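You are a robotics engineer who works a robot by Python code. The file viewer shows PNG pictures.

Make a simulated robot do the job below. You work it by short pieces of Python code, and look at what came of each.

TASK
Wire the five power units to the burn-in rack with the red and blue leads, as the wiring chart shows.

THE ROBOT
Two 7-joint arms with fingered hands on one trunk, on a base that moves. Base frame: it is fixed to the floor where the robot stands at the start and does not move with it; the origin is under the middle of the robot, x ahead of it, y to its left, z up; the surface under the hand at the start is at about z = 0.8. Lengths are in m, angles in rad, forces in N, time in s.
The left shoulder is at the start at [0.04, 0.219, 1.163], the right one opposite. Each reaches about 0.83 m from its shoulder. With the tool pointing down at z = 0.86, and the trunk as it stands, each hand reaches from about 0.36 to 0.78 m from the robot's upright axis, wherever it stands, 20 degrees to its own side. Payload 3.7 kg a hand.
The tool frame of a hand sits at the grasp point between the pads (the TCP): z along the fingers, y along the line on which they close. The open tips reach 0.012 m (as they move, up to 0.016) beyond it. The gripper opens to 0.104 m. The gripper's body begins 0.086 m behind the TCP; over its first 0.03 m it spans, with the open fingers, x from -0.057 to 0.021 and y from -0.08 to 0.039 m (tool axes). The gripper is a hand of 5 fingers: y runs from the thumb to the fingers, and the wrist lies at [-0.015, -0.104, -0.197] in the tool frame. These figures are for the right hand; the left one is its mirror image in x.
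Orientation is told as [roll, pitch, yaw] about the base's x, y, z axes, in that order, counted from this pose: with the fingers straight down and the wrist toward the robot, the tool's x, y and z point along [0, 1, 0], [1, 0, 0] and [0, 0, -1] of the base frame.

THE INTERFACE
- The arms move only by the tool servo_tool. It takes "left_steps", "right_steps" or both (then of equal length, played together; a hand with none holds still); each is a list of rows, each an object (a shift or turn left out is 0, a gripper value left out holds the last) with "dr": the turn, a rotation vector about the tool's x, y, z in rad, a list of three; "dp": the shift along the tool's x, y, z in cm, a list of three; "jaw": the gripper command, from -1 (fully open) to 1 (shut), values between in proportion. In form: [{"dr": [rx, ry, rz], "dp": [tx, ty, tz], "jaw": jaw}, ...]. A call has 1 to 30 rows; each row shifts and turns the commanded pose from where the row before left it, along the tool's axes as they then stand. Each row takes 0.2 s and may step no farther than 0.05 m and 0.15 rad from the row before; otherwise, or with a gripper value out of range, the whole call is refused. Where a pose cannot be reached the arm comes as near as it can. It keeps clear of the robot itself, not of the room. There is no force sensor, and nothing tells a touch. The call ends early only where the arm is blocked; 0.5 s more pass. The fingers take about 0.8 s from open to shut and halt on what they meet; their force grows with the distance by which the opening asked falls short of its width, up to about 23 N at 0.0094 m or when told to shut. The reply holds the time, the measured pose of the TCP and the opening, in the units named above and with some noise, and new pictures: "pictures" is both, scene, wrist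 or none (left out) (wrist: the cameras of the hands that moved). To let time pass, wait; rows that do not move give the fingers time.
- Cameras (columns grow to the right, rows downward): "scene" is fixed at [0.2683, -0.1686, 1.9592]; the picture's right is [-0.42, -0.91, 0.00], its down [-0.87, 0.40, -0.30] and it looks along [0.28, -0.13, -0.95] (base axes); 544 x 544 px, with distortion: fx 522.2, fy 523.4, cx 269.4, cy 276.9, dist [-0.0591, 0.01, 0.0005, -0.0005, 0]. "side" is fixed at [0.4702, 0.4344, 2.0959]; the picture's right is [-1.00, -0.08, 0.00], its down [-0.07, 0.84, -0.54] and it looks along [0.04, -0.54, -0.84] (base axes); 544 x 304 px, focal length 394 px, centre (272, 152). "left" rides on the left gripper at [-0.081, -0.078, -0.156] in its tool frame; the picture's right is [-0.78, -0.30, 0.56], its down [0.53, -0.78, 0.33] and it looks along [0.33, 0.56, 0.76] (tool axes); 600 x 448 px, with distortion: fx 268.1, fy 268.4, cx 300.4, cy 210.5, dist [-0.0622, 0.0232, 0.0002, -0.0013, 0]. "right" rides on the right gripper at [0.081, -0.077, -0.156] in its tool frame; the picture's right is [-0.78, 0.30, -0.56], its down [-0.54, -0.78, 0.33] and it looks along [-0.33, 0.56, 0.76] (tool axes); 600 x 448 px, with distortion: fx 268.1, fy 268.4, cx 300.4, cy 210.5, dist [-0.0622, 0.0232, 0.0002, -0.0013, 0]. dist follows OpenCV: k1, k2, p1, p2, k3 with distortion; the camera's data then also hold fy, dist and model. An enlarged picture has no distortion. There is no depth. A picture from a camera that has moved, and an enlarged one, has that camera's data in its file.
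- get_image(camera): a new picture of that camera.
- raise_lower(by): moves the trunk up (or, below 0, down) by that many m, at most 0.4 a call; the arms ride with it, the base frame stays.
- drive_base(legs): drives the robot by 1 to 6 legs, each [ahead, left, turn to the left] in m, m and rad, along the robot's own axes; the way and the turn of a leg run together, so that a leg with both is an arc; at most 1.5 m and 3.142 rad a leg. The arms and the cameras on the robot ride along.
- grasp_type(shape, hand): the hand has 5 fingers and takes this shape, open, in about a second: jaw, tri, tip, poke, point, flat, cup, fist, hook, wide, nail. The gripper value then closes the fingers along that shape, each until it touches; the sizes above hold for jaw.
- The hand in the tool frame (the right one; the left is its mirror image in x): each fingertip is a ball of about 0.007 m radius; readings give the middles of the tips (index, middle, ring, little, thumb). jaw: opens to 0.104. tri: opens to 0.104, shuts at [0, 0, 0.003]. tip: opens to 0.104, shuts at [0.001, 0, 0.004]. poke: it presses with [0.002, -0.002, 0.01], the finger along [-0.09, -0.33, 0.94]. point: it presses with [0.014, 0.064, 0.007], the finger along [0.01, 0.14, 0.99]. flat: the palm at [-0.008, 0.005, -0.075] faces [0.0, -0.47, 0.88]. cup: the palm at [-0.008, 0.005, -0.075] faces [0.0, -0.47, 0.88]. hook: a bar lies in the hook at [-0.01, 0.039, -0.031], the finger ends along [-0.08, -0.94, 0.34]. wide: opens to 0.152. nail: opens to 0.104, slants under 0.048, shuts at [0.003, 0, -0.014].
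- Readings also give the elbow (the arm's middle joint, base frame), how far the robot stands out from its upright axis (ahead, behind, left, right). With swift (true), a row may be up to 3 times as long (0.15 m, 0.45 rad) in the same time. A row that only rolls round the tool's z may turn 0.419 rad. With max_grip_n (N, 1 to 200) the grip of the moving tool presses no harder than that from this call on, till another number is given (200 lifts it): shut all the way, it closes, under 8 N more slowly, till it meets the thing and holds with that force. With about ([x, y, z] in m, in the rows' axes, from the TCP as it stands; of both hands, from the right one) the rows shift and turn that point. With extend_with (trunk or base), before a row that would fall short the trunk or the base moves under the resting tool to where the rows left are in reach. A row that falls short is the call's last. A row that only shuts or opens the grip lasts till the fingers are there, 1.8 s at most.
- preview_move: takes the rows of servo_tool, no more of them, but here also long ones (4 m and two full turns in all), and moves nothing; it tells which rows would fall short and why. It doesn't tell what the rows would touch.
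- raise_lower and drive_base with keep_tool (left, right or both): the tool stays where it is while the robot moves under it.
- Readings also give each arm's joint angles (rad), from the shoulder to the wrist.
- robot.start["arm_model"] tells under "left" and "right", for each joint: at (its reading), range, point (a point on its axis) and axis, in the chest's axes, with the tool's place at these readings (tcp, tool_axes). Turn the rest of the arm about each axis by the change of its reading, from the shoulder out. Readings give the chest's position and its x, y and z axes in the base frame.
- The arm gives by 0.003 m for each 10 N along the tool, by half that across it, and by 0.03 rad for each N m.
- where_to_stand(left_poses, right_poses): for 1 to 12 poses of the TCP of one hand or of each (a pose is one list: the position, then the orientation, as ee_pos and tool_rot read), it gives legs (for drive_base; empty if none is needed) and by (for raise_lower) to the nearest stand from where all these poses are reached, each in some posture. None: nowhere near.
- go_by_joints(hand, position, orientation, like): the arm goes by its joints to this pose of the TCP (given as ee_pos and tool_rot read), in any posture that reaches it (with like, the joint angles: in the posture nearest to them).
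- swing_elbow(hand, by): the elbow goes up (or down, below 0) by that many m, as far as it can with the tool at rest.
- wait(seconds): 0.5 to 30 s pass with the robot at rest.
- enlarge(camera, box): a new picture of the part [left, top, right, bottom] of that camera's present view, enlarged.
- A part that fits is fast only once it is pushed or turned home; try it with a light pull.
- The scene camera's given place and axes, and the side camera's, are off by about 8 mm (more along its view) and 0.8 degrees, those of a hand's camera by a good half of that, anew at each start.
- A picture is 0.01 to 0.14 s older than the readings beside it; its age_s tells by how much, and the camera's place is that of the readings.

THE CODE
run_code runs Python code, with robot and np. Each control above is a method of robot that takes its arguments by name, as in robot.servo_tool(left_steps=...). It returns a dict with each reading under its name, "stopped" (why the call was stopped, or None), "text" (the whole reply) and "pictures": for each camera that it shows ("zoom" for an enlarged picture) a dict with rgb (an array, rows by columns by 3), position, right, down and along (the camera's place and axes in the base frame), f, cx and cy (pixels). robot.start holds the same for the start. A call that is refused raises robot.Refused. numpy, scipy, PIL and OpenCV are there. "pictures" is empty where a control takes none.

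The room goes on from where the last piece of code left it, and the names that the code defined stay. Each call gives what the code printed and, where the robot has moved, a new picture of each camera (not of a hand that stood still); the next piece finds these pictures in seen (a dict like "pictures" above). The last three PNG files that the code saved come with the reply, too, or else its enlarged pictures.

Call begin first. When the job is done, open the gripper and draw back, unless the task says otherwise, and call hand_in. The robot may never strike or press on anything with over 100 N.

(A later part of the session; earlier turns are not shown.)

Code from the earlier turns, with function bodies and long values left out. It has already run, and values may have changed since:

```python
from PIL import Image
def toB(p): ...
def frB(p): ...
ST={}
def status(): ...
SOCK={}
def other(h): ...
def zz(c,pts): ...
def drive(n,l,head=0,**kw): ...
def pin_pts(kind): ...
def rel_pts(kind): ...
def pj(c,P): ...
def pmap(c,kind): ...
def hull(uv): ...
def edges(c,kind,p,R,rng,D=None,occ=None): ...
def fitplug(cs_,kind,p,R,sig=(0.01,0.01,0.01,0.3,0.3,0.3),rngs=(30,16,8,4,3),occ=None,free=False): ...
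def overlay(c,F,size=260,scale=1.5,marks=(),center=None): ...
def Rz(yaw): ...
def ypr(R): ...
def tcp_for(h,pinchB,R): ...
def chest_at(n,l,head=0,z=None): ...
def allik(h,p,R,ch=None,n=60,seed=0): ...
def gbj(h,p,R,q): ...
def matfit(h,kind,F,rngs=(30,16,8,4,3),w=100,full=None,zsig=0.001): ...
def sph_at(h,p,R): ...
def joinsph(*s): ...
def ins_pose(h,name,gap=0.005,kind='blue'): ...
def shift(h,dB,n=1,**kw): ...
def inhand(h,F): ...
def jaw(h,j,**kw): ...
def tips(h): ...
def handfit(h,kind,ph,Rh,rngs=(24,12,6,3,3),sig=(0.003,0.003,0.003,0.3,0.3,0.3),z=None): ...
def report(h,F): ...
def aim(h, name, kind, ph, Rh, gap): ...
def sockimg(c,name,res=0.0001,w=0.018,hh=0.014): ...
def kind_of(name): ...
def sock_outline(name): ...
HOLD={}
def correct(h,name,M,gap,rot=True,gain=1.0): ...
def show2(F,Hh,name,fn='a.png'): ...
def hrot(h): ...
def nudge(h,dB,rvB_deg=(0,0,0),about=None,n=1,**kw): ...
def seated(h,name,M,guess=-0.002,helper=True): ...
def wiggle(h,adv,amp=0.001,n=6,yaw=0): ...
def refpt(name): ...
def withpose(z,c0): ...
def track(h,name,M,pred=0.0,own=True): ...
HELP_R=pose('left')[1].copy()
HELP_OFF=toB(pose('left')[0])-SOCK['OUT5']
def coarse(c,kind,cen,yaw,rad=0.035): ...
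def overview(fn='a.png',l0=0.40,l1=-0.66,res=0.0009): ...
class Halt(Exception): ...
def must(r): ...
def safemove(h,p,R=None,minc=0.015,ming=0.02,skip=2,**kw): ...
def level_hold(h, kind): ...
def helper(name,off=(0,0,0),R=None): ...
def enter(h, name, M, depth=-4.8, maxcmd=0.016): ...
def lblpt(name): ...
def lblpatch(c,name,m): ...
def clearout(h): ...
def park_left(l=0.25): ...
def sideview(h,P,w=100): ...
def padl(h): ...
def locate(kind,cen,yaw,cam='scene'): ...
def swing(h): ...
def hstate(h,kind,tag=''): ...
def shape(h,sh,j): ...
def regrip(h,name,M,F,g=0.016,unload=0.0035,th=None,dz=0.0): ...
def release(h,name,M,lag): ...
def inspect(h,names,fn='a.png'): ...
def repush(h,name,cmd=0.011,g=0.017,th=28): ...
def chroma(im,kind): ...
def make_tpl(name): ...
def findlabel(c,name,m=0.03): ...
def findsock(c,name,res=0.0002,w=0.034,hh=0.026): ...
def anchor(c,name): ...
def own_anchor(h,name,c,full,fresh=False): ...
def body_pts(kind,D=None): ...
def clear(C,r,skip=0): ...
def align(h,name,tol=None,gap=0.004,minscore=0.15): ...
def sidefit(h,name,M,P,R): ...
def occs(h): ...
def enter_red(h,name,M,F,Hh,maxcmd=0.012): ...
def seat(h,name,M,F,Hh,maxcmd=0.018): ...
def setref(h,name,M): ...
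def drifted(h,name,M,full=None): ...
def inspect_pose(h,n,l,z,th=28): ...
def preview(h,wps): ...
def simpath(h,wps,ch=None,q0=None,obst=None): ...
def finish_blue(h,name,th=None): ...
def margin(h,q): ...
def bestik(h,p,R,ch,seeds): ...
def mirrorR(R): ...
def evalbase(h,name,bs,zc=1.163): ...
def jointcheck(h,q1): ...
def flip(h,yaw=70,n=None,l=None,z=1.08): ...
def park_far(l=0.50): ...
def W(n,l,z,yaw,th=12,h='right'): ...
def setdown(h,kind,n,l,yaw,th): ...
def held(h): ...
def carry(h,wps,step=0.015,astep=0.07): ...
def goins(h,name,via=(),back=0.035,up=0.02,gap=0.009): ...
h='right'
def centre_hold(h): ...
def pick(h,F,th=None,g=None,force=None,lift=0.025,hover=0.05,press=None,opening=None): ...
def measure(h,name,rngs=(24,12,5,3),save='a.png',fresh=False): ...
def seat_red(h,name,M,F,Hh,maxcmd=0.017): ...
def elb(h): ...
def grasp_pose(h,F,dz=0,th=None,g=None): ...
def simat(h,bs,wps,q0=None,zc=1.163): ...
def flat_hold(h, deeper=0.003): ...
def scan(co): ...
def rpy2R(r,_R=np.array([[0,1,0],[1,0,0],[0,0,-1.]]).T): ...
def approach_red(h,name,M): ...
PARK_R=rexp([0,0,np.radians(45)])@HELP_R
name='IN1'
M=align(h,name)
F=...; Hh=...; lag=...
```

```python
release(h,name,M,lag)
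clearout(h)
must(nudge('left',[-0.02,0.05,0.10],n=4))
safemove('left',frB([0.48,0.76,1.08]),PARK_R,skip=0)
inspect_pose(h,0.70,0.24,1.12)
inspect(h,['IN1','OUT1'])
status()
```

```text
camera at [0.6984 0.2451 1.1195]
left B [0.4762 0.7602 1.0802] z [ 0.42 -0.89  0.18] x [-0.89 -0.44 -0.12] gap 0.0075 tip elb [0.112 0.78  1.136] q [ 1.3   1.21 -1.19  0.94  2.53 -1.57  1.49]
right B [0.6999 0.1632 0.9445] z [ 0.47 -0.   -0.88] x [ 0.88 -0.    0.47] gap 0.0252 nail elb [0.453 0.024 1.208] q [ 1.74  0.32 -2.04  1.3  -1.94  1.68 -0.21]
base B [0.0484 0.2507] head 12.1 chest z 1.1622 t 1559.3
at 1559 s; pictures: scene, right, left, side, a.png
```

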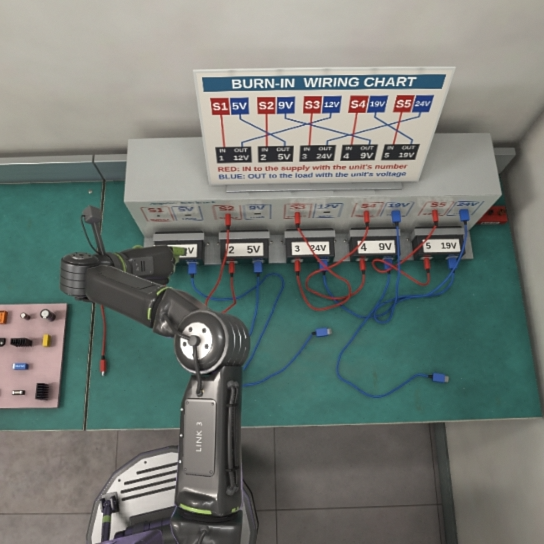

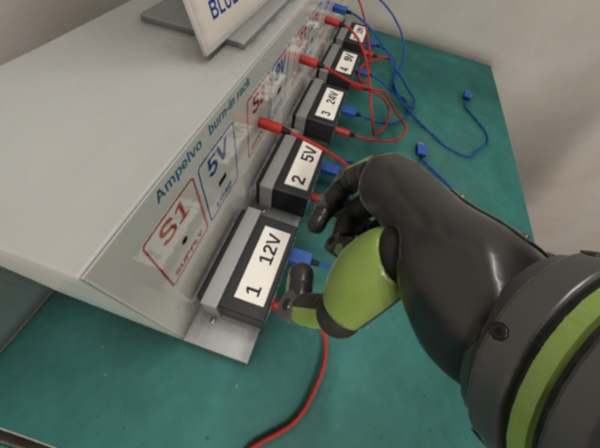

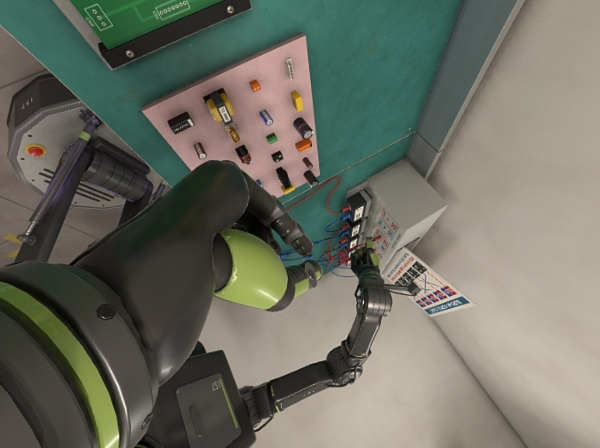

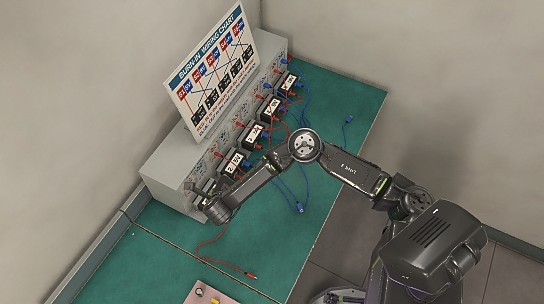

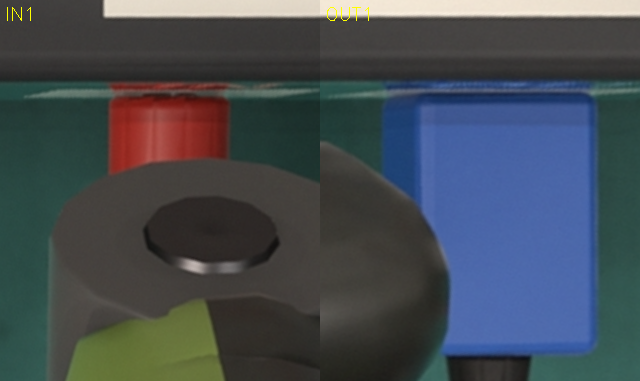

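```python
safemove(h,*W(0.58,0.22,0.97,0,20))
Fb=locate('red',[0.485,0.312],180)
name='S1'
wp=[W(0.56,0.28,0.96,0,20),W(0.52,0.30,0.95,-60,20),W(0.49,0.31,0.93,-120,20),W(0.487,0.312,0.87,-176,20),W(0.487,0.312,0.808,-176,20),W(0.46,0.295,0.833,-140,20),W(0.46,0.26,0.835,-95,20),W(0.49,0.22,0.838,-50,20),W(0.55,0.19,0.85,-15,20),W(0.64,0.18,0.90,0,20),W(0.72,0.177,0.932,0,20),W(0.775,0.177,0.93,0,20)]
for bs in [(0.05,0.35,12),(0.055,0.38,10),(0.07,0.45,5)]:
    print(bs,evalbase('right','S1',bs)); simat('right',bs,wp)
overview(l0=0.50,l1=-0.30,res=0.0008)
```

```text
located [0.4716 0.3127 0.8058] [-175.8    0.     0. ] [56] [0.12]
(0.05, 0.35, 12) (0.33, 0.16)
    [0.56 0.28 0.95] (0.1302, 'foam') err 0.0 margin 0.24 [ 1.88  0.34 -2.1   1.75 -1.66  1.76  0.08] elb [0.44 0.12 1.25]
    [0.52 0.3  0.94] (0.1165, 'foam') err 0.0 margin 0.06 [ 1.72  0.2  -2.    1.26 -1.12  1.95  0.79] elb [0.45 0.17 1.2 ]
    [0.49 0.31 0.92] (0.0883, 'foam') err 0.0 margin 0.37 [ 1.65  0.4  -1.95  1.23 -0.75  1.64  1.55] elb [0.45 0.1  1.18]
    [0.48 0.31 0.86] (0.0516, 'foam') err 0.0 margin 0.48 [ 1.6   0.75 -2.04  1.56 -0.72  0.9   2.18] elb [ 0.42 -0.    1.16]
    [0.48 0.31 0.79] (0.0084, 'table') err 0.0 margin 0.53 [ 1.45  0.69 -2.04  1.45 -0.72  0.85  2.07] elb [0.42 0.01 1.13]
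    [0.46 0.29 0.82] (0.0126, 'table') err 0.0 margin 0.55 [ 1.5   0.56 -2.01  1.38 -0.78  1.27  1.72] elb [0.44 0.05 1.14]
    [0.46 0.26 0.82] (0.0337, 'table') err 0.0 margin 0.41 [ 1.53  0.4  -2.07  1.36 -0.99  1.6   1.23] elb [0.45 0.1  1.14]
    [0.49 0.22 0.82] (0.0359, 'table') err 0.0 margin 0.32 [ 1.61  0.37 -2.18  1.56 -1.35  1.68  0.75] elb [0.45 0.11 1.17]
    [0.55 0.19 0.84] (0.0404, 'table') err 0.0 margin 0.27 [ 1.73  0.44 -2.3   1.73 -1.72  1.59  0.3 ] elb [0.45 0.09 1.2 ]
    [0.64 0.18 0.89] (0.0604, 'table') err 0.0 margin 0.25 [ 1.84  0.49 -2.32  1.58 -1.82  1.5  -0.14] elb [0.44 0.07 1.23]
    [0.72 0.18 0.92] (0.0535, 'rack') err 0.0 margin 0.29 [ 1.8   0.4  -2.28  1.19 -1.76  1.46 -0.44] elb [0.44 0.1  1.22]
    [0.78 0.18 0.92] (-0.0015, 'rack') err 0.0001 margin 0.32 [ 1.68  0.26 -2.25  0.77 -1.73  1.4  -0.69] elb [0.45 0.14 1.19]
(0.055, 0.38, 10) (0.35, 0.28)
    [0.56 0.28 0.95] (0.1302, 'foam') err 0.0001 margin 0.26 [ 1.9   0.38 -2.11  1.81 -1.69  1.75  0.07] elb [0.43 0.12 1.25]
    [0.52 0.3  0.94] (0.1165, 'foam') err 0.0 margin 0.07 [ 1.74  0.24 -2.01  1.33 -1.14  1.93  0.78] elb [0.45 0.17 1.21]
    [0.49 0.31 0.92] (0.0883, 'foam') err 0.0 margin 0.36 [ 1.66  0.44 -1.97  1.27 -0.76  1.64  1.52] elb [0.44 0.11 1.18]
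    [0.48 0.31 0.86] (0.0516, 'foam') err 0.0 margin 0.47 [ 1.61  0.77 -2.05  1.57 -0.71  0.93  2.12] elb [0.41 0.01 1.16]
    [0.48 0.31 0.79] (0.0084, 'table') err 0.0 margin 0.51 [ 1.46  0.72 -2.05  1.46 -0.71  0.88  2.02] elb [0.41 0.02 1.13]
    [0.46 0.29 0.82] (0.0126, 'table') err 0.0 margin 0.53 [ 1.51  0.59 -2.04  1.4  -0.78  1.28  1.68] elb [0.43 0.06 1.14]
    [0.46 0.26 0.82] (0.0337, 'table') err 0.0 margin 0.41 [ 1.55  0.43 -2.09  1.4  -1.01  1.59  1.2 ] elb [0.44 0.11 1.15]
    [0.49 0.22 0.82] (0.0359, 'table') err 0.0 margin 0.34 [ 1.63  0.4  -2.2   1.6  -1.38  1.67  0.73] elb [0.45 0.12 1.17]
    [0.55 0.19 0.84] (0.0404, 'table') err 0.0 margin 0.24 [ 1.75  0.48 -2.33  1.76 -1.75  1.57  0.27] elb [0.44 0.09 1.2 ]
    [0.64 0.18 0.89] (0.0604, 'table') err 0.0 margin 0.23 [ 1.85  0.52 -2.34  1.61 -1.85  1.47 -0.17] elb [0.43 0.08 1.23]
    [0.72 0.18 0.92] (0.0535, 'rack') err 0.0 margin 0.27 [ 1.82  0.42 -2.29  1.22 -1.78  1.43 -0.46] elb [0.44 0.11 1.22]
    [0.78 0.18 0.92] (-0.0015, 'rack') err 0.0001 margin 0.31 [ 1.69  0.29 -2.26  0.8  -1.73  1.37 -0.7 ] elb [0.45 0.15 1.19]
(0.07, 0.45, 5) (0.38, 0.44)
    [0.56 0.28 0.95] (0.1302, 'foam') err 0.0 margin 0.3 [ 1.93  0.48 -2.15  1.92 -1.77  1.71  0.01] elb [0.41 0.13 1.26]
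    [0.52 0.3  0.94] (0.1165, 'foam') err 0.0 margin 0.1 [ 1.78  0.32 -2.04  1.47 -1.19  1.91  0.73] elb [0.44 0.18 1.22]
    [0.49 0.31 0.92] (0.0883, 'foam') err 0.0 margin 0.34 [ 1.69  0.5  -2.01  1.34 -0.79  1.67  1.44] elb [0.43 0.13 1.19]
    [0.48 0.31 0.86] (0.0516, 'foam') err 0.0 margin 0.48 [ 1.62  0.82 -2.07  1.56 -0.7   1.03  2.  ] elb [0.38 0.04 1.17]
    [0.48 0.31 0.79] (0.0084, 'table') err 0.0 margin 0.49 [ 1.48  0.76 -2.08  1.45 -0.69  0.97  1.9 ] elb [0.39 0.05 1.13]
    [0.46 0.29 0.82] (0.0126, 'table') err 0.0 margin 0.49 [ 1.54  0.64 -2.08  1.42 -0.8   1.34  1.58] elb [0.41 0.09 1.15]
    [0.46 0.26 0.82] (0.0337, 'table') err 0.0 margin 0.41 [ 1.58  0.5  -2.14  1.47 -1.06  1.6   1.12] elb [0.43 0.13 1.16]
    [0.49 0.22 0.82] (0.0359, 'table') err 0.0 margin 0.31 [ 1.67  0.48 -2.26  1.69 -1.46  1.64  0.65] elb [0.43 0.13 1.18]
    [0.55 0.19 0.84] (0.0404, 'table') err 0.0 margin 0.18 [ 1.78  0.55 -2.39  1.82 -1.85  1.52  0.2 ] elb [0.42 0.11 1.21]
    [0.64 0.18 0.89] (0.0604, 'table') err 0.0 margin 0.18 [ 1.88  0.57 -2.38  1.64 -1.91  1.39 -0.24] elb [0.41 0.1  1.24]
    [0.72 0.18 0.92] (0.0535, 'rack') err 0.0 margin 0.24 [ 1.84  0.46 -2.33  1.26 -1.81  1.35 -0.53] elb [0.42 0.13 1.23]
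    [0.78 0.18 0.92] (-0.0015, 'rack') err 0.0001 margin 0.28 [ 1.71  0.33 -2.28  0.85 -1.75  1.3  -0.75] elb [0.44 0.18 1.19]
at 1561 s; pictures: scene, right, side, a.png
```

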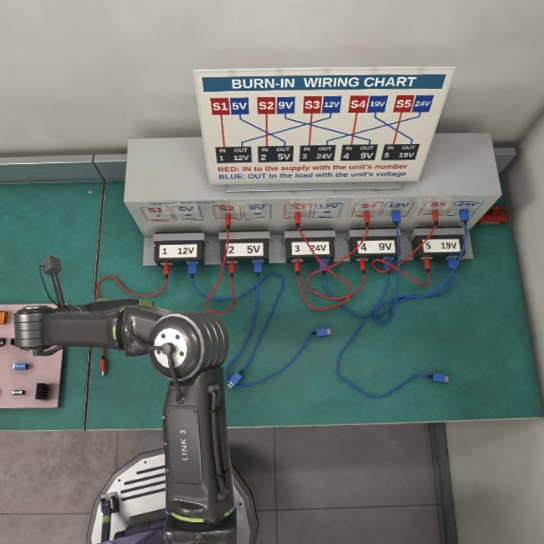

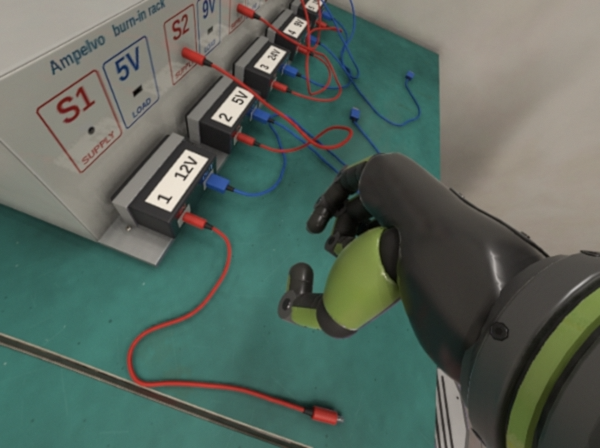

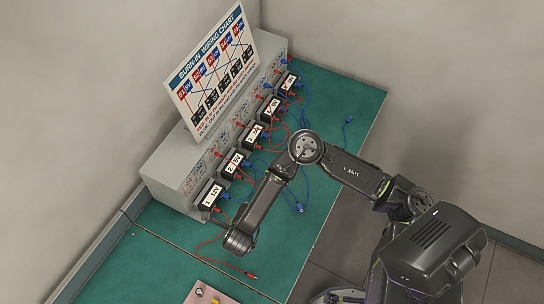

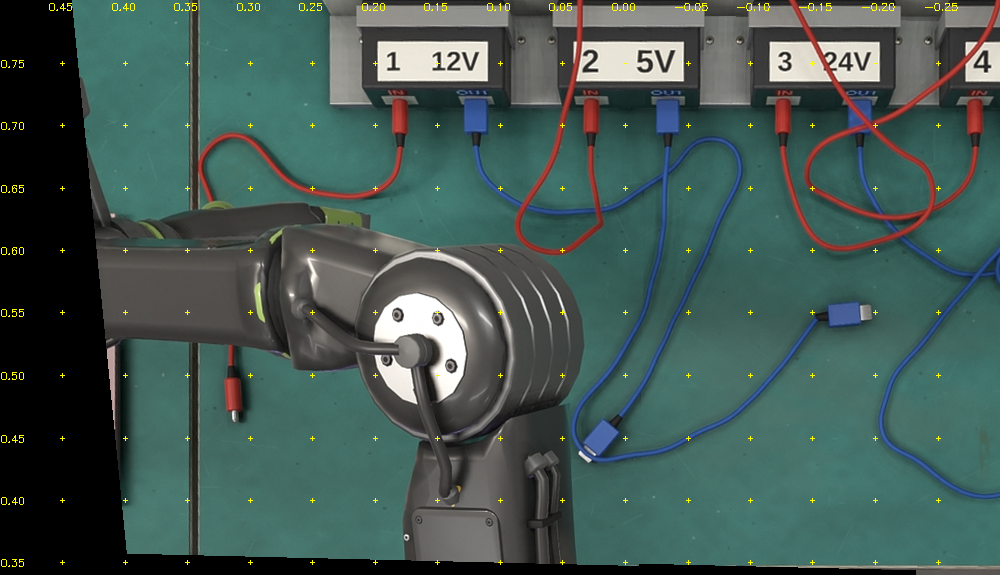

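```python
safemove('left',frB([0.46,0.66,1.10]),PARK_R,skip=0)
safemove(h,*W(0.56,0.16,0.98,0,20))
r=drive(0.046,0.38,10); print(r['stopped']); status()
simpath(h,wp[:4])
for w in wp[:3]: safemove(h,*w)
jaw(h,0.62)
safemove(h,*grasp_pose(h,Fb,0.06,20,0.014))
F=matfit(h,'red',Fb,rngs=(40,20,8,4,3))
Image.fromarray(overlay(F['cams'][0],F,400,1.2)).save('a.png')
```

```text
None
left B [0.472  0.7711 1.0993] z [ 0.37 -0.91  0.18] x [-0.91 -0.4  -0.12] gap 0.0075 tip elb [0.072 0.916 1.146] q [ 1.27  1.38 -1.2   1.5   2.56 -1.24  1.7 ]
right B [0.5565 0.2685 0.9629] z [ 0.34 -0.01 -0.94] x [ 0.94 -0.03  0.34] gap 0.0252 nail elb [0.423 0.11  1.26 ] q [ 1.94  0.41 -2.09  1.82 -1.65  1.79  0.07]
base B [0.0489 0.3795] head 9.8 chest z 1.1616 t 1565.4
    [0.56 0.28 0.95] (0.1302, 'foam') 0.33 0.0002 [ 1.9   0.38 -2.1   1.8  -1.7   1.75  0.05]
    [0.52 0.3  0.94] (0.1165, 'foam') 0.29 0.0 [ 1.74  0.23 -2.    1.31 -1.15  1.95  0.76]
    [0.49 0.31 0.92] (0.0883, 'foam') 0.31 0.0 [ 1.66  0.43 -1.96  1.25 -0.77  1.66  1.52]
    [0.48 0.31 0.86] (0.0516, 'foam') 0.4 0.0 [ 1.6   0.77 -2.03  1.55 -0.72  0.95  2.12]
mat fit [0.4701 0.3112 0.8071] [-176.5    0.5   -0. ] [69] [0.34]
at 1574 s; pictures: scene, right, left, side, a.png
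```

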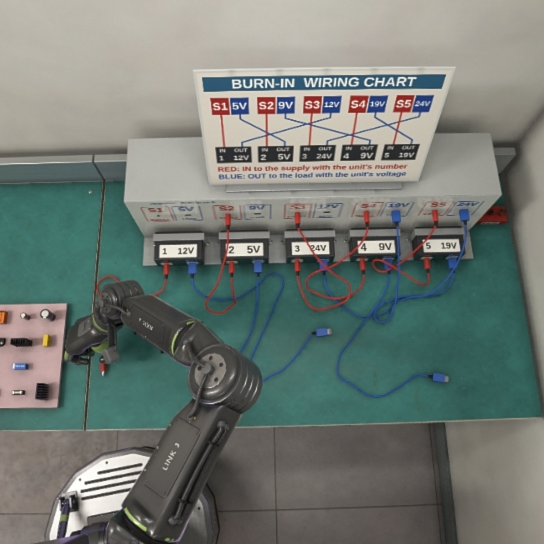

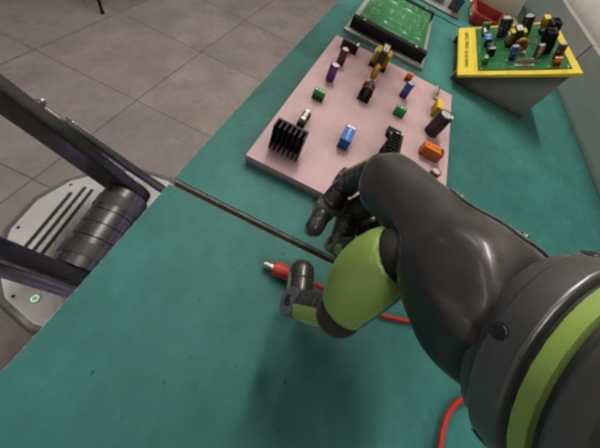

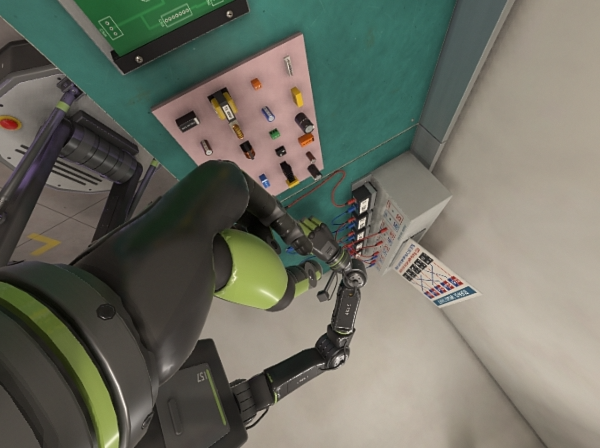

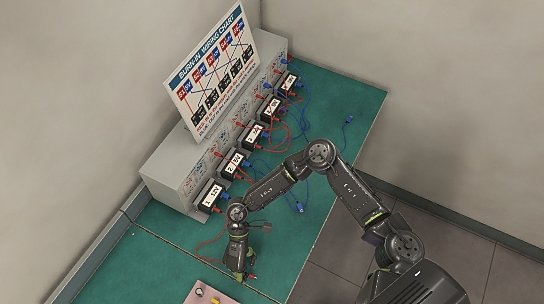

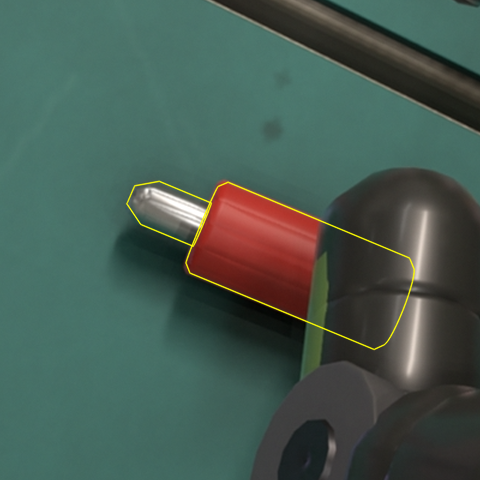

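```python
H=pick(h,F,th=20,force=5,press=0.0018,g=0.014,opening=0.62)
ft=np.array(ST[h+'_fingertips']); print(np.linalg.norm(ft[0]-ft[4]))
```

```text
mat fit [0.4694 0.3114 0.8058] [-175.6   -0.2   -0. ] [110] [0.22]
mat fit [0.4699 0.3112 0.8058] [-175.7   -0.    -0. ] [111] [0.24]
pad-shoulder in plug axes [-12.5   1.3   3.4] pad z 0.8078
plug [0.4697 0.3065 0.8287] ypr [-173.9   -0.7    0. ] n [81] [0.57] idx in plug [-14.  -11.9   1.7] thumb [-15.5  10.8   3.2] gap 0.0067
0.022853008554673933
at 1579 s; pictures: scene, right, side, a.png
```

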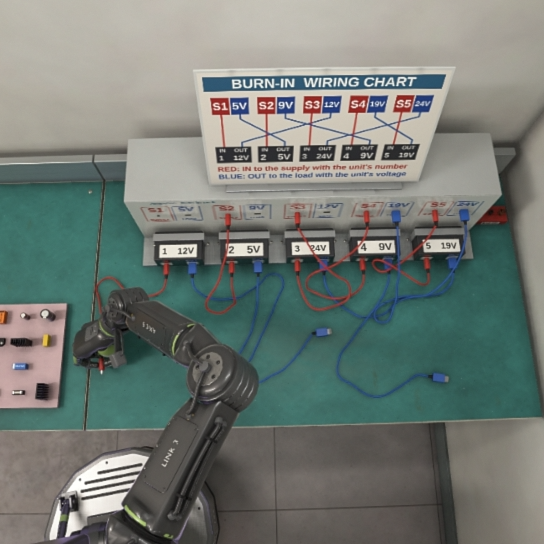

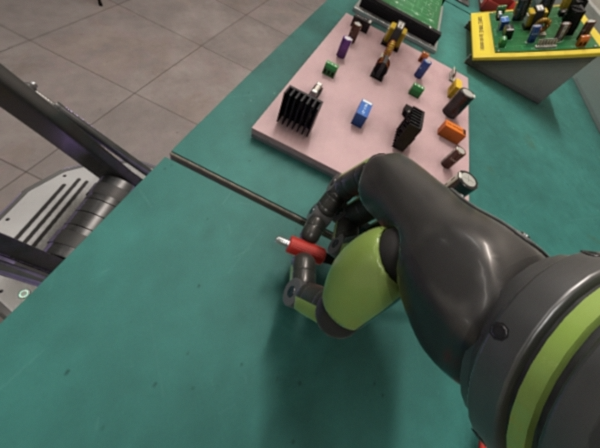

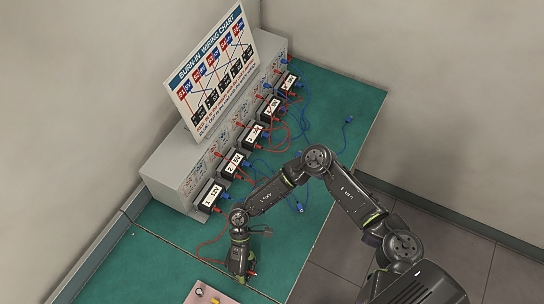

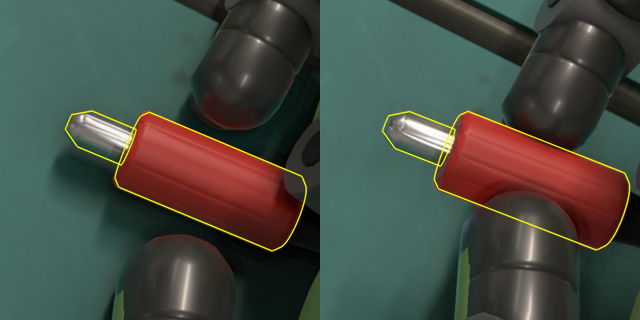

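```python
def fd():
    ft=np.array(ST[h+'_fingertips']); return round(float(np.linalg.norm(ft[0]-ft[4])),4)
for w in [W(0.46,0.29,0.833,-140,20),W(0.455,0.255,0.835,-95,20),W(0.485,0.215,0.838,-50,20),W(0.545,0.19,0.845,-15,20)]:
    carry(h,[w]); print(fd())
H=handfit(h,'red',*HOLD[h],rngs=(24,12,6,3),sig=(0.002,0.002,0.0007,0.02,0.03,0.15)); report(h,H); HOLD[h]=inhand(h,H)
Image.fromarray(overlay(H['cams'][0],H,440,1.0)).save('a.png')
```

```text
0.0229
0.0229
0.0229
0.0229
plug [0.5587 0.1859 0.8435] ypr [-15.4  -3.    0.1] n [83] [0.31] idx in plug [-12.4  -9.5   1.6] thumb [-15.3  13.2   3. ] gap 0.0063
at 1589 s; pictures: scene, right, side, a.png
```

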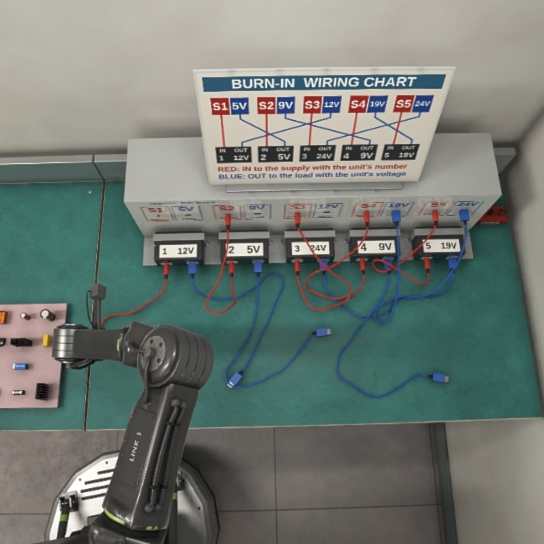

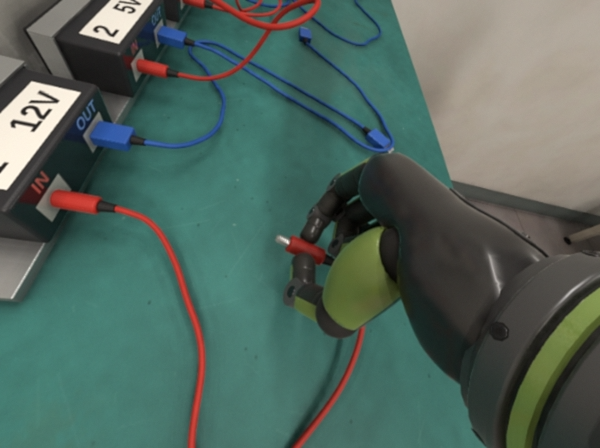

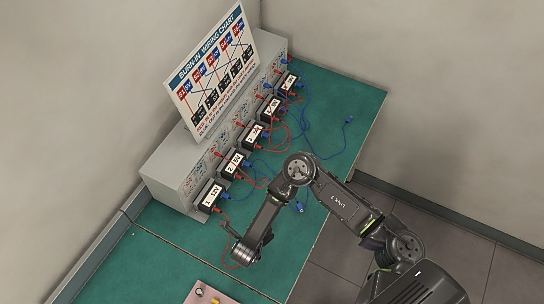

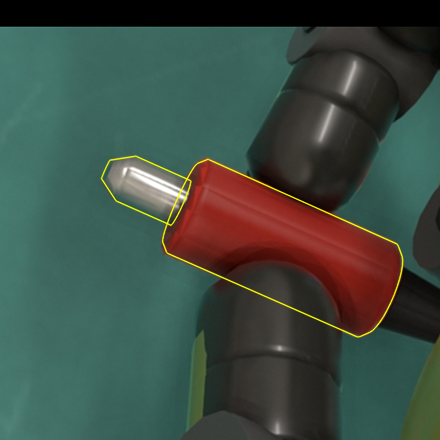

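```python
for w in [W(0.61,0.183,0.885,-4,20),W(0.68,0.178,0.927,0,20)]:
    carry(h,[w]); print(fd())
H=handfit(h,'red',*HOLD[h],rngs=(24,12,6,3),sig=(0.002,0.002,0.0007,0.02,0.03,0.15)); report(h,H); HOLD[h]=inhand(h,H)
Image.fromarray(overlay(H['cams'][0],H,440,1.0)).save('a.png')
simpath('left',[(frB(SOCK[name]+HELP_OFF+[-0.025,0,0]),HELP_R)])
```

```text
0.0229
0.0229
plug [0.6957 0.1812 0.9249] ypr [ 0.4 -4.9  0.2] n [76] [0.56] idx in plug [-11.  -10.7   1.8] thumb [-13.7  12.    3.3] gap 0.0063
    [0.6  0.39 1.01] (0.098, 'foam') 0.07 0.0001 [ 1.38  0.03 -1.36  0.44  2.41 -1.57  1.34]
at 1593 s; pictures: scene, right, side, a.png
```

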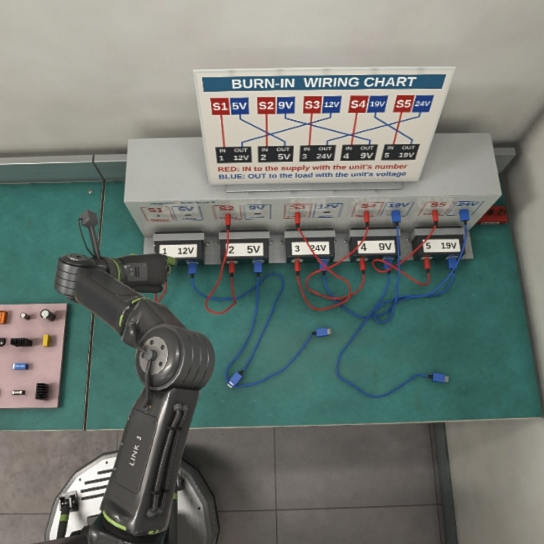

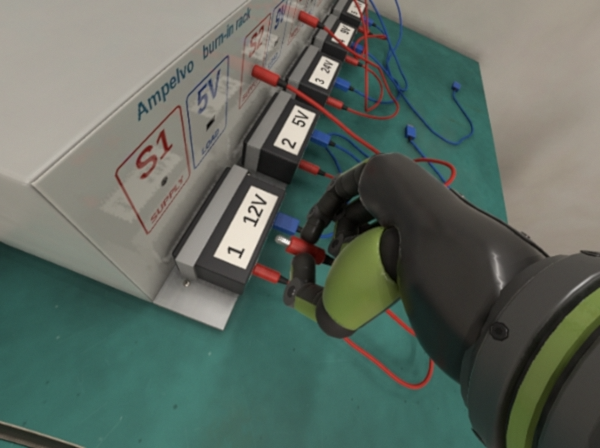

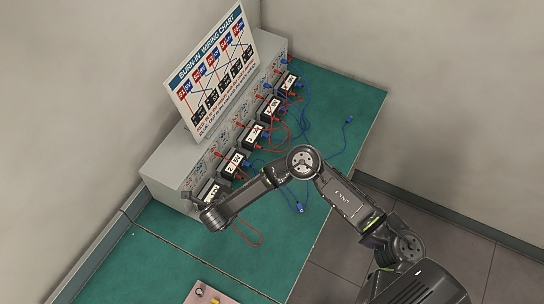

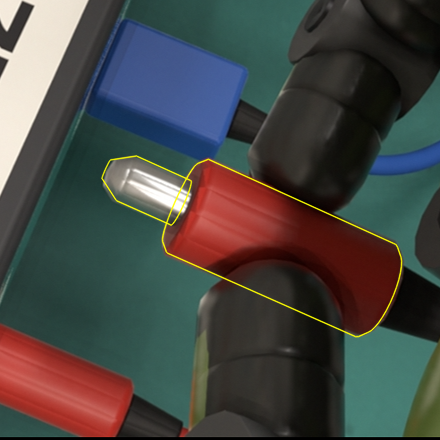

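```python
flat_hold(h)
goins(h,name,up=0.005,gap=0.018)
helper(name,off=[-0.025,0,0])
M=align(h,name,gap=0.016)
```

```text
anchor score 0.46 [ 1.3  1.2 -0.2]
plug [0.7609 0.1788 0.9275] ypr [-0.8 -0.5 -0.6] n [58] [1.04] idx in plug [-12.3 -11.3   2.5] thumb [-15.5  11.3   3.9] gap 0.0063
S1  tip [-16.44   1.09  -0.63] ypr [-1.4 -1.4 -0.5] n [73, 26] [0.74, 0.68] shifts [ 0.2  0.2 -0.1] [ 0.2  0.9 -2.2] [0.56, 0.37] ph [15.9 -2.6 -5.6]
S1  tip [-17.56   1.02   1.35] ypr [-0.6 -2.3 -0.5] n [67, 31] [0.63, 0.84] shifts [ 0.   0.6 -0.3] [ 0.2  0.9 -2.2] [0.55, 0.37] ph [15.7 -2.1 -6.5]
S1  tip [-15.8    1.13  -0.5 ] ypr [-0.7 -2.9 -0.6] n [65, 29] [0.52, 0.65] shifts [-0.8  0.9 -0.5] [ 0.3  1.  -2.5] [0.31, 0.36] ph [16.1 -2.3 -6.4]
S1  tip [-16.27  -0.5    0.21] ypr [ 1.2 -3.8 -0.6] n [64, 20] [0.74, 0.61] shifts [ 0.7  0.8 -0.3] [ 0.2  0.9 -2.3] [0.36, 0.35] ph [13.  -0.7 -6.2]
at 1604 s; pictures: scene, right, left, side, a.png
```

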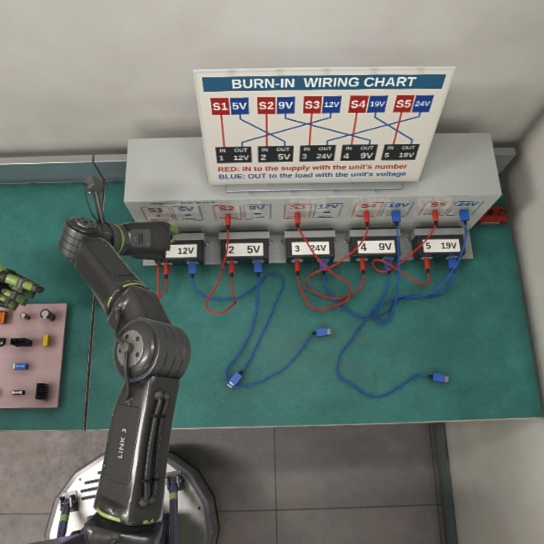

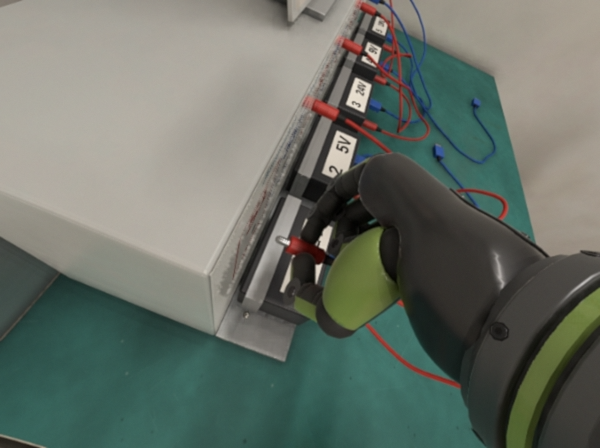

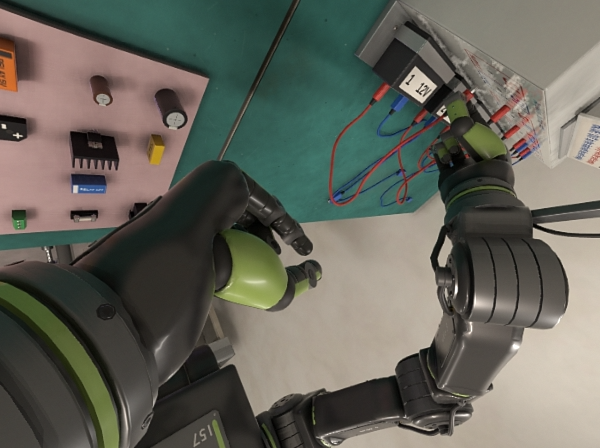

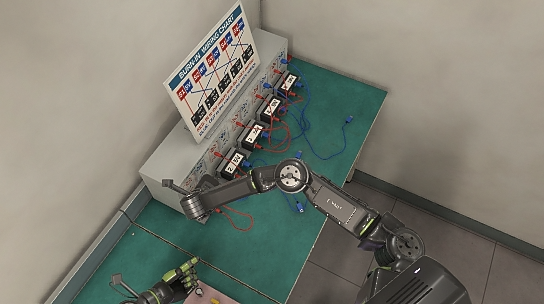

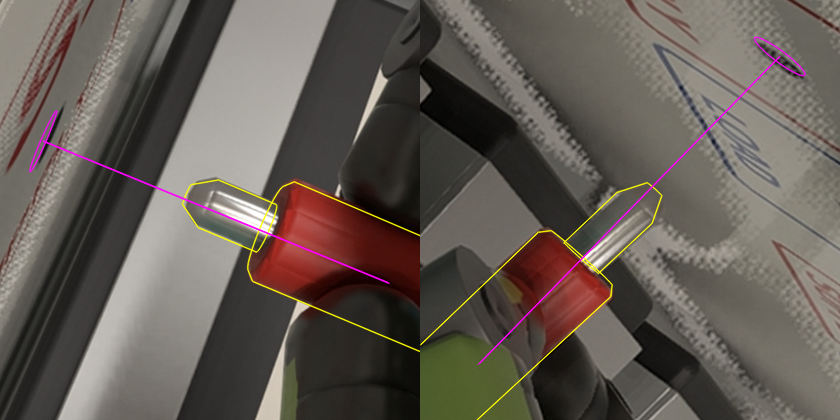

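```python
M['tip'][1]=0.0
F,Hh=approach_red(h,name,M)
```

```text
sh [-12.7  -0.7   0.3] pitch -5.6 [30] drift [ 0.  -0.1  0.2] | own yaw 1.5 pad-sh [-13.5  -0.    3.7] [66] | tcp [762.5 175.8 917.3] gap 0.0063
tip z 1.19
  sh [-12.6  -0.6  -1.1] pitch -5.8 [29] drift [ 0.2  0.  -0.1] | own yaw 1.3 pad-sh [-14.8  -2.5   3.5] [75] | tcp [762.5 176.  916.8] gap 0.0063
at 1605 s; pictures: scene, right, side, b.png
```

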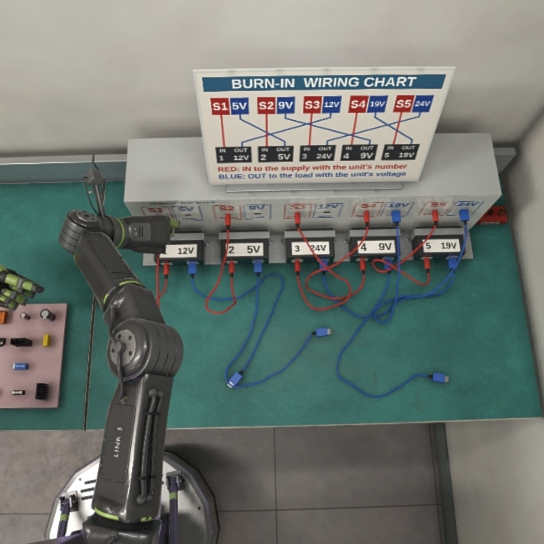

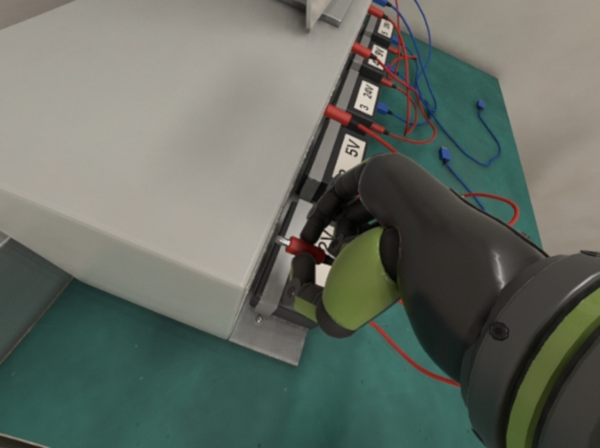

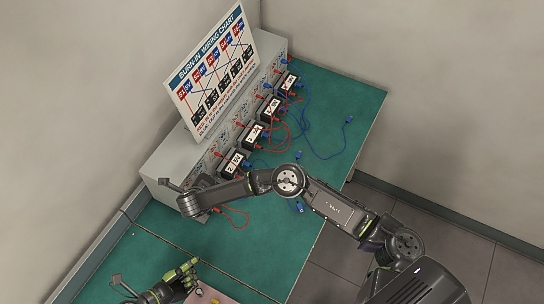

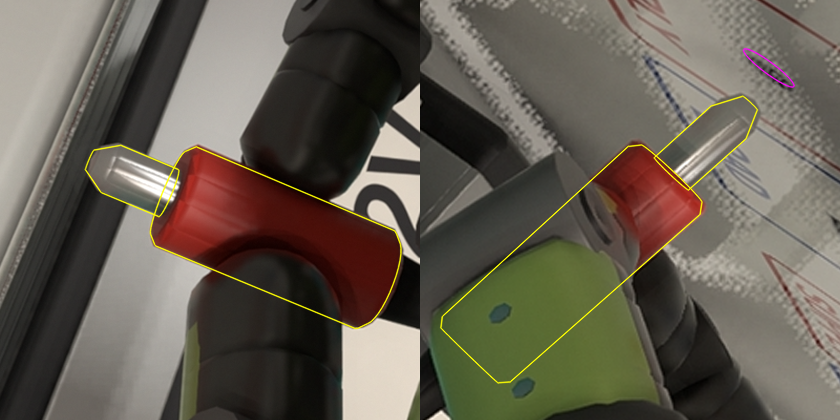

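```python
F,Hh=enter_red(h,name,M,F,Hh)
```

```text
sh [-8.7 -0.6 -0.5] pitch -4.8 [28] drift [-0.1 -0.1  0.1] | own yaw 2.5 pad-sh [-13.6  -1.2   3.1] [63] | tcp [766.3 174.4 917. ] gap 0.0063
  sh [-8.2 -0.5 -0.4] pitch -4.7 [22] drift [-0.2 -0.1  0.3] | own yaw 1.1 pad-sh [-12.3  -0.5   2.3] [57] | tcp [767.8 175.3 916.3] gap 0.0062
  sh [-7.  -0.5  0. ] pitch -3.6 [22] drift [-0.2 -0.1  0.2] | own yaw 1.1 pad-sh [-12.5  -1.4   2.2] [58] | tcp [768.5 175.2 916.8] gap 0.005
  sh [-5.9 -0.5  0.3] pitch -3.7 [22] drift [-0.6 -0.3  0.6] | own yaw 2.4 pad-sh [-11.4  -1.2   2.3] [70] | tcp [770.5 175.6 917.5] gap 0.0049
  sh [-5.1 -0.5  0.4] pitch -3.7 [16] drift [-0.8 -0.4  0.8] | own yaw 2.4 pad-sh [-12.5   0.1   2.1] [60] | tcp [771.7 176.1 917.7] gap 0.0049
  sh [-4.8 -0.5  0.9] pitch -3.4 [6] drift [-1.1 -0.6  1.2] | own yaw 2.4 pad-sh [-10.6  -2.2   2.7] [59] | tcp [773.3 176.2 917.8] gap 0.0049
at 1611 s; pictures: scene, right, side, a.png
```

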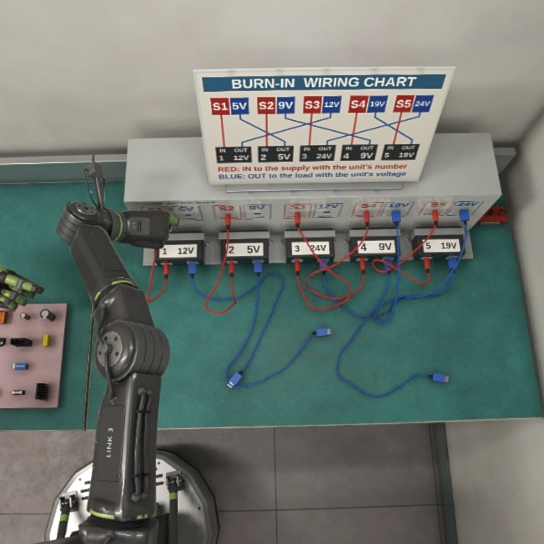

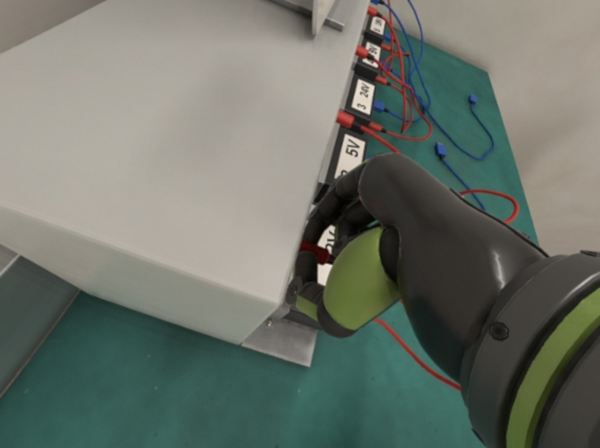

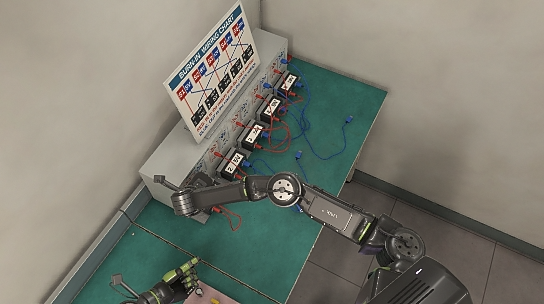

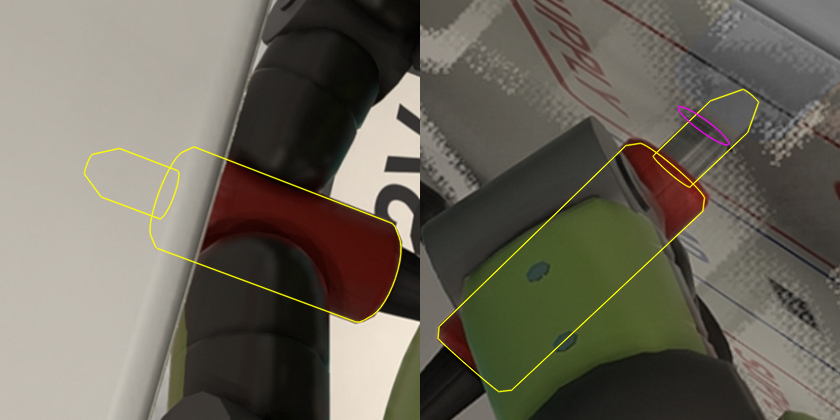

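```python
print(toB(M['d0']))
F,Hh=regrip(h,name,M,F,g=0.0165,unload=0.003,th=21,dz=0.0038+toB(M['d0'])[2])
print(tips(h))
show2(F,Hh,name)
```

```text
[ 0.0007  0.0008 -0.0003]
  sh [-4.4 -0.4 -0.1] pitch -2.8 [39] drift [ 0.1  0.1 -0.1] | own yaw -1.4 pad-sh [-15.4   2.    3.1] [106] | tcp [768.  179.  917.6] gap 0.0232
  sh [-4.5 -0.3 -0.1] pitch -3.0 [45] drift [0.1 0.  0. ] | own yaw -2.7 pad-sh [-17.6  -1.1   2.4] [66] | tcp [767.  175.9 918. ] gap 0.0051
gap 0.0051 idx [ 0.0036  0.0081 -0.0141] th [ 0.0027 -0.0123 -0.0163]
at 1616 s; pictures: scene, right, side, a.png
```

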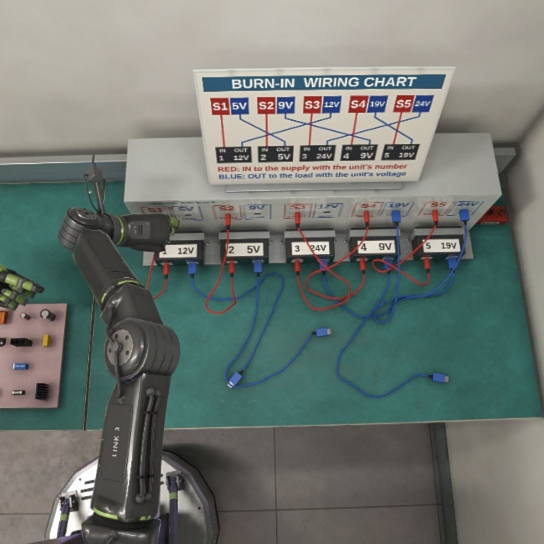

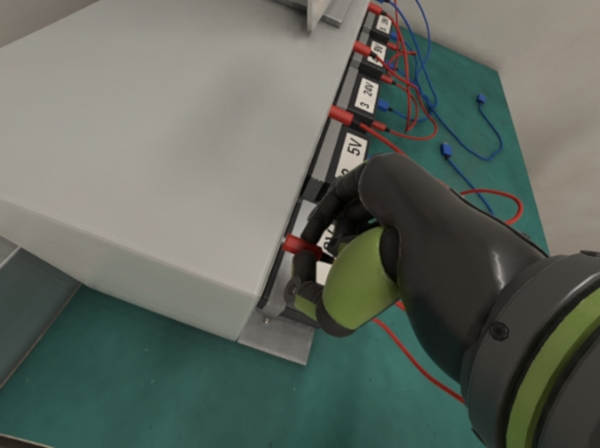

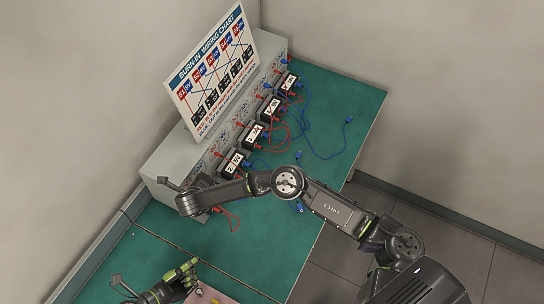

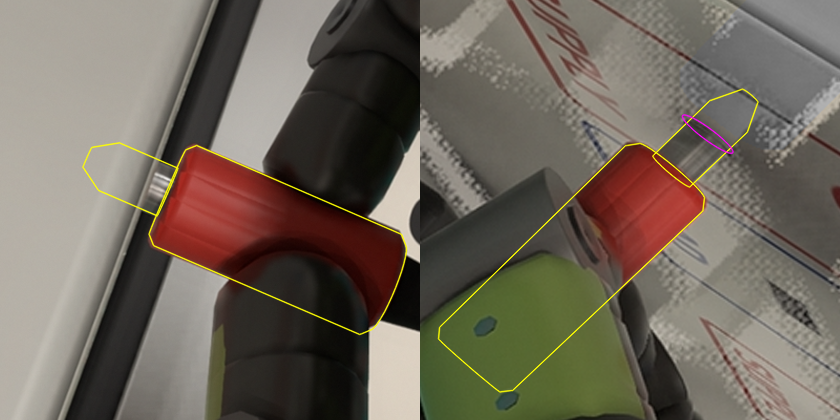

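```python
F,Hh,lag=seat_red(h,name,M,F,Hh)
```

```text
sh [-4.5 -0.2  0.3] pitch -3.3 [39] drift [-0.7 -0.2  0.5] | own yaw -1.6 pad-sh [-16.   -1.4   1.6] [67] | tcp [768.2 175.3 917.4] gap 0.0043
  sh [-4.3 -0.2  1.1] pitch -2.7 [29] drift [-1.3 -0.7  1.4] | own yaw 0.3 pad-sh [-14.8  -2.1   1.5] [71] | tcp [770.9 175.  916.7] gap 0.0041
  sh [-0.6 -0.1  0.9] pitch -3.8 [13] drift [-1.1 -0.6  1.2] | own yaw 3.1 pad-sh [-13.4  -1.7   1.5] [32] | tcp [774.7 176.4 915.8] gap 0.0041
  sh [-0.3 -0.1  1.2] pitch -2.9 [28] drift [-1.5 -0.8  1.7] | own yaw 2.5 pad-sh [-13.1  -1.3   1.5] [34] | tcp [775.1 176.4 916. ] gap 0.0043
   (label lost)
  sh [ 1. -0. -1.] pitch -3.1 [24] drift [0. 0. 0.] | own yaw 1.5 pad-sh [-14.4  -1.6   1.5] [31] | tcp [774.5 176.2 917.5] gap 0.0043
cmd 0.013 lag 8.5 gap 0.0043 idx [ 0.0042  0.0085 -0.0122] th [ 0.0003 -0.0112 -0.0164]
at 1619 s; pictures: scene, right, side, b.png
```

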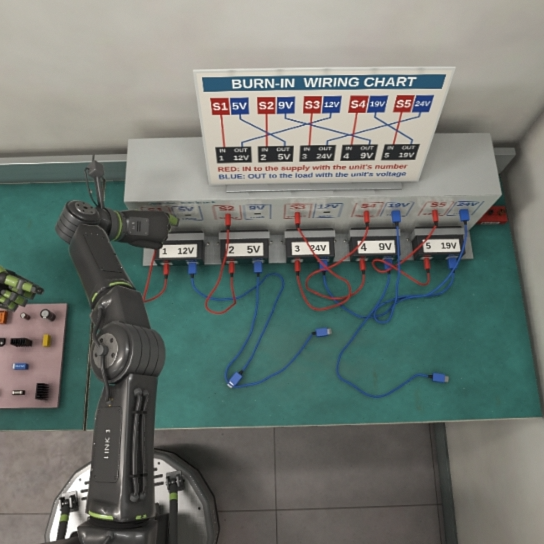

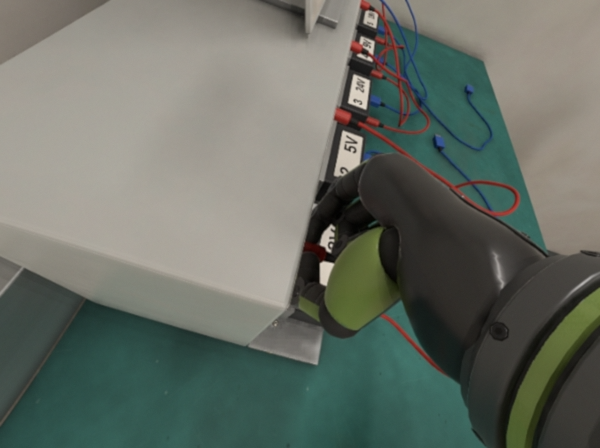

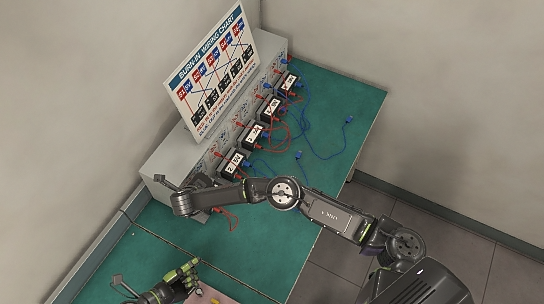

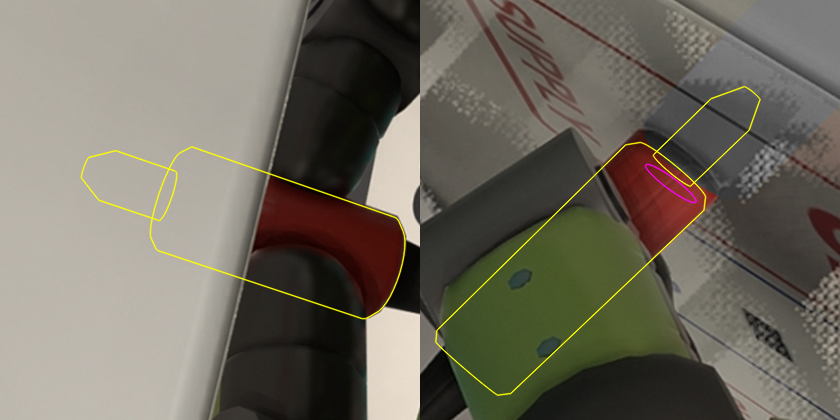

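```python
release(h,name,M,lag)
clearout(h)
safemove('left',frB([0.47,0.70,1.10]),PARK_R,skip=0)
inspect_pose(h,0.75,0.177+0.02,1.19)
inspect(h,['S1','S2'])
status()
```

```text
camera at [0.7487 0.2014 1.191 ]
left B [0.4692 0.6992 1.0988] z [ 0.41 -0.9   0.18] x [-0.89 -0.43 -0.12] gap 0.0075 tip elb [0.064 0.919 1.146] q [ 1.25  1.42 -1.2   1.8   2.49 -0.98  1.87]
right B [0.7501 0.1204 1.0134] z [ 0.47 -0.   -0.88] x [ 0.88 -0.    0.47] gap 0.0251 nail elb [0.408 0.056 1.252] q [ 1.95  0.57 -2.2   1.25 -1.9   1.47 -0.56]
base B [0.0488 0.3794] head 9.9 chest z 1.1594 t 1628.0
at 1628 s; pictures: scene, right, left, side, a.png
```

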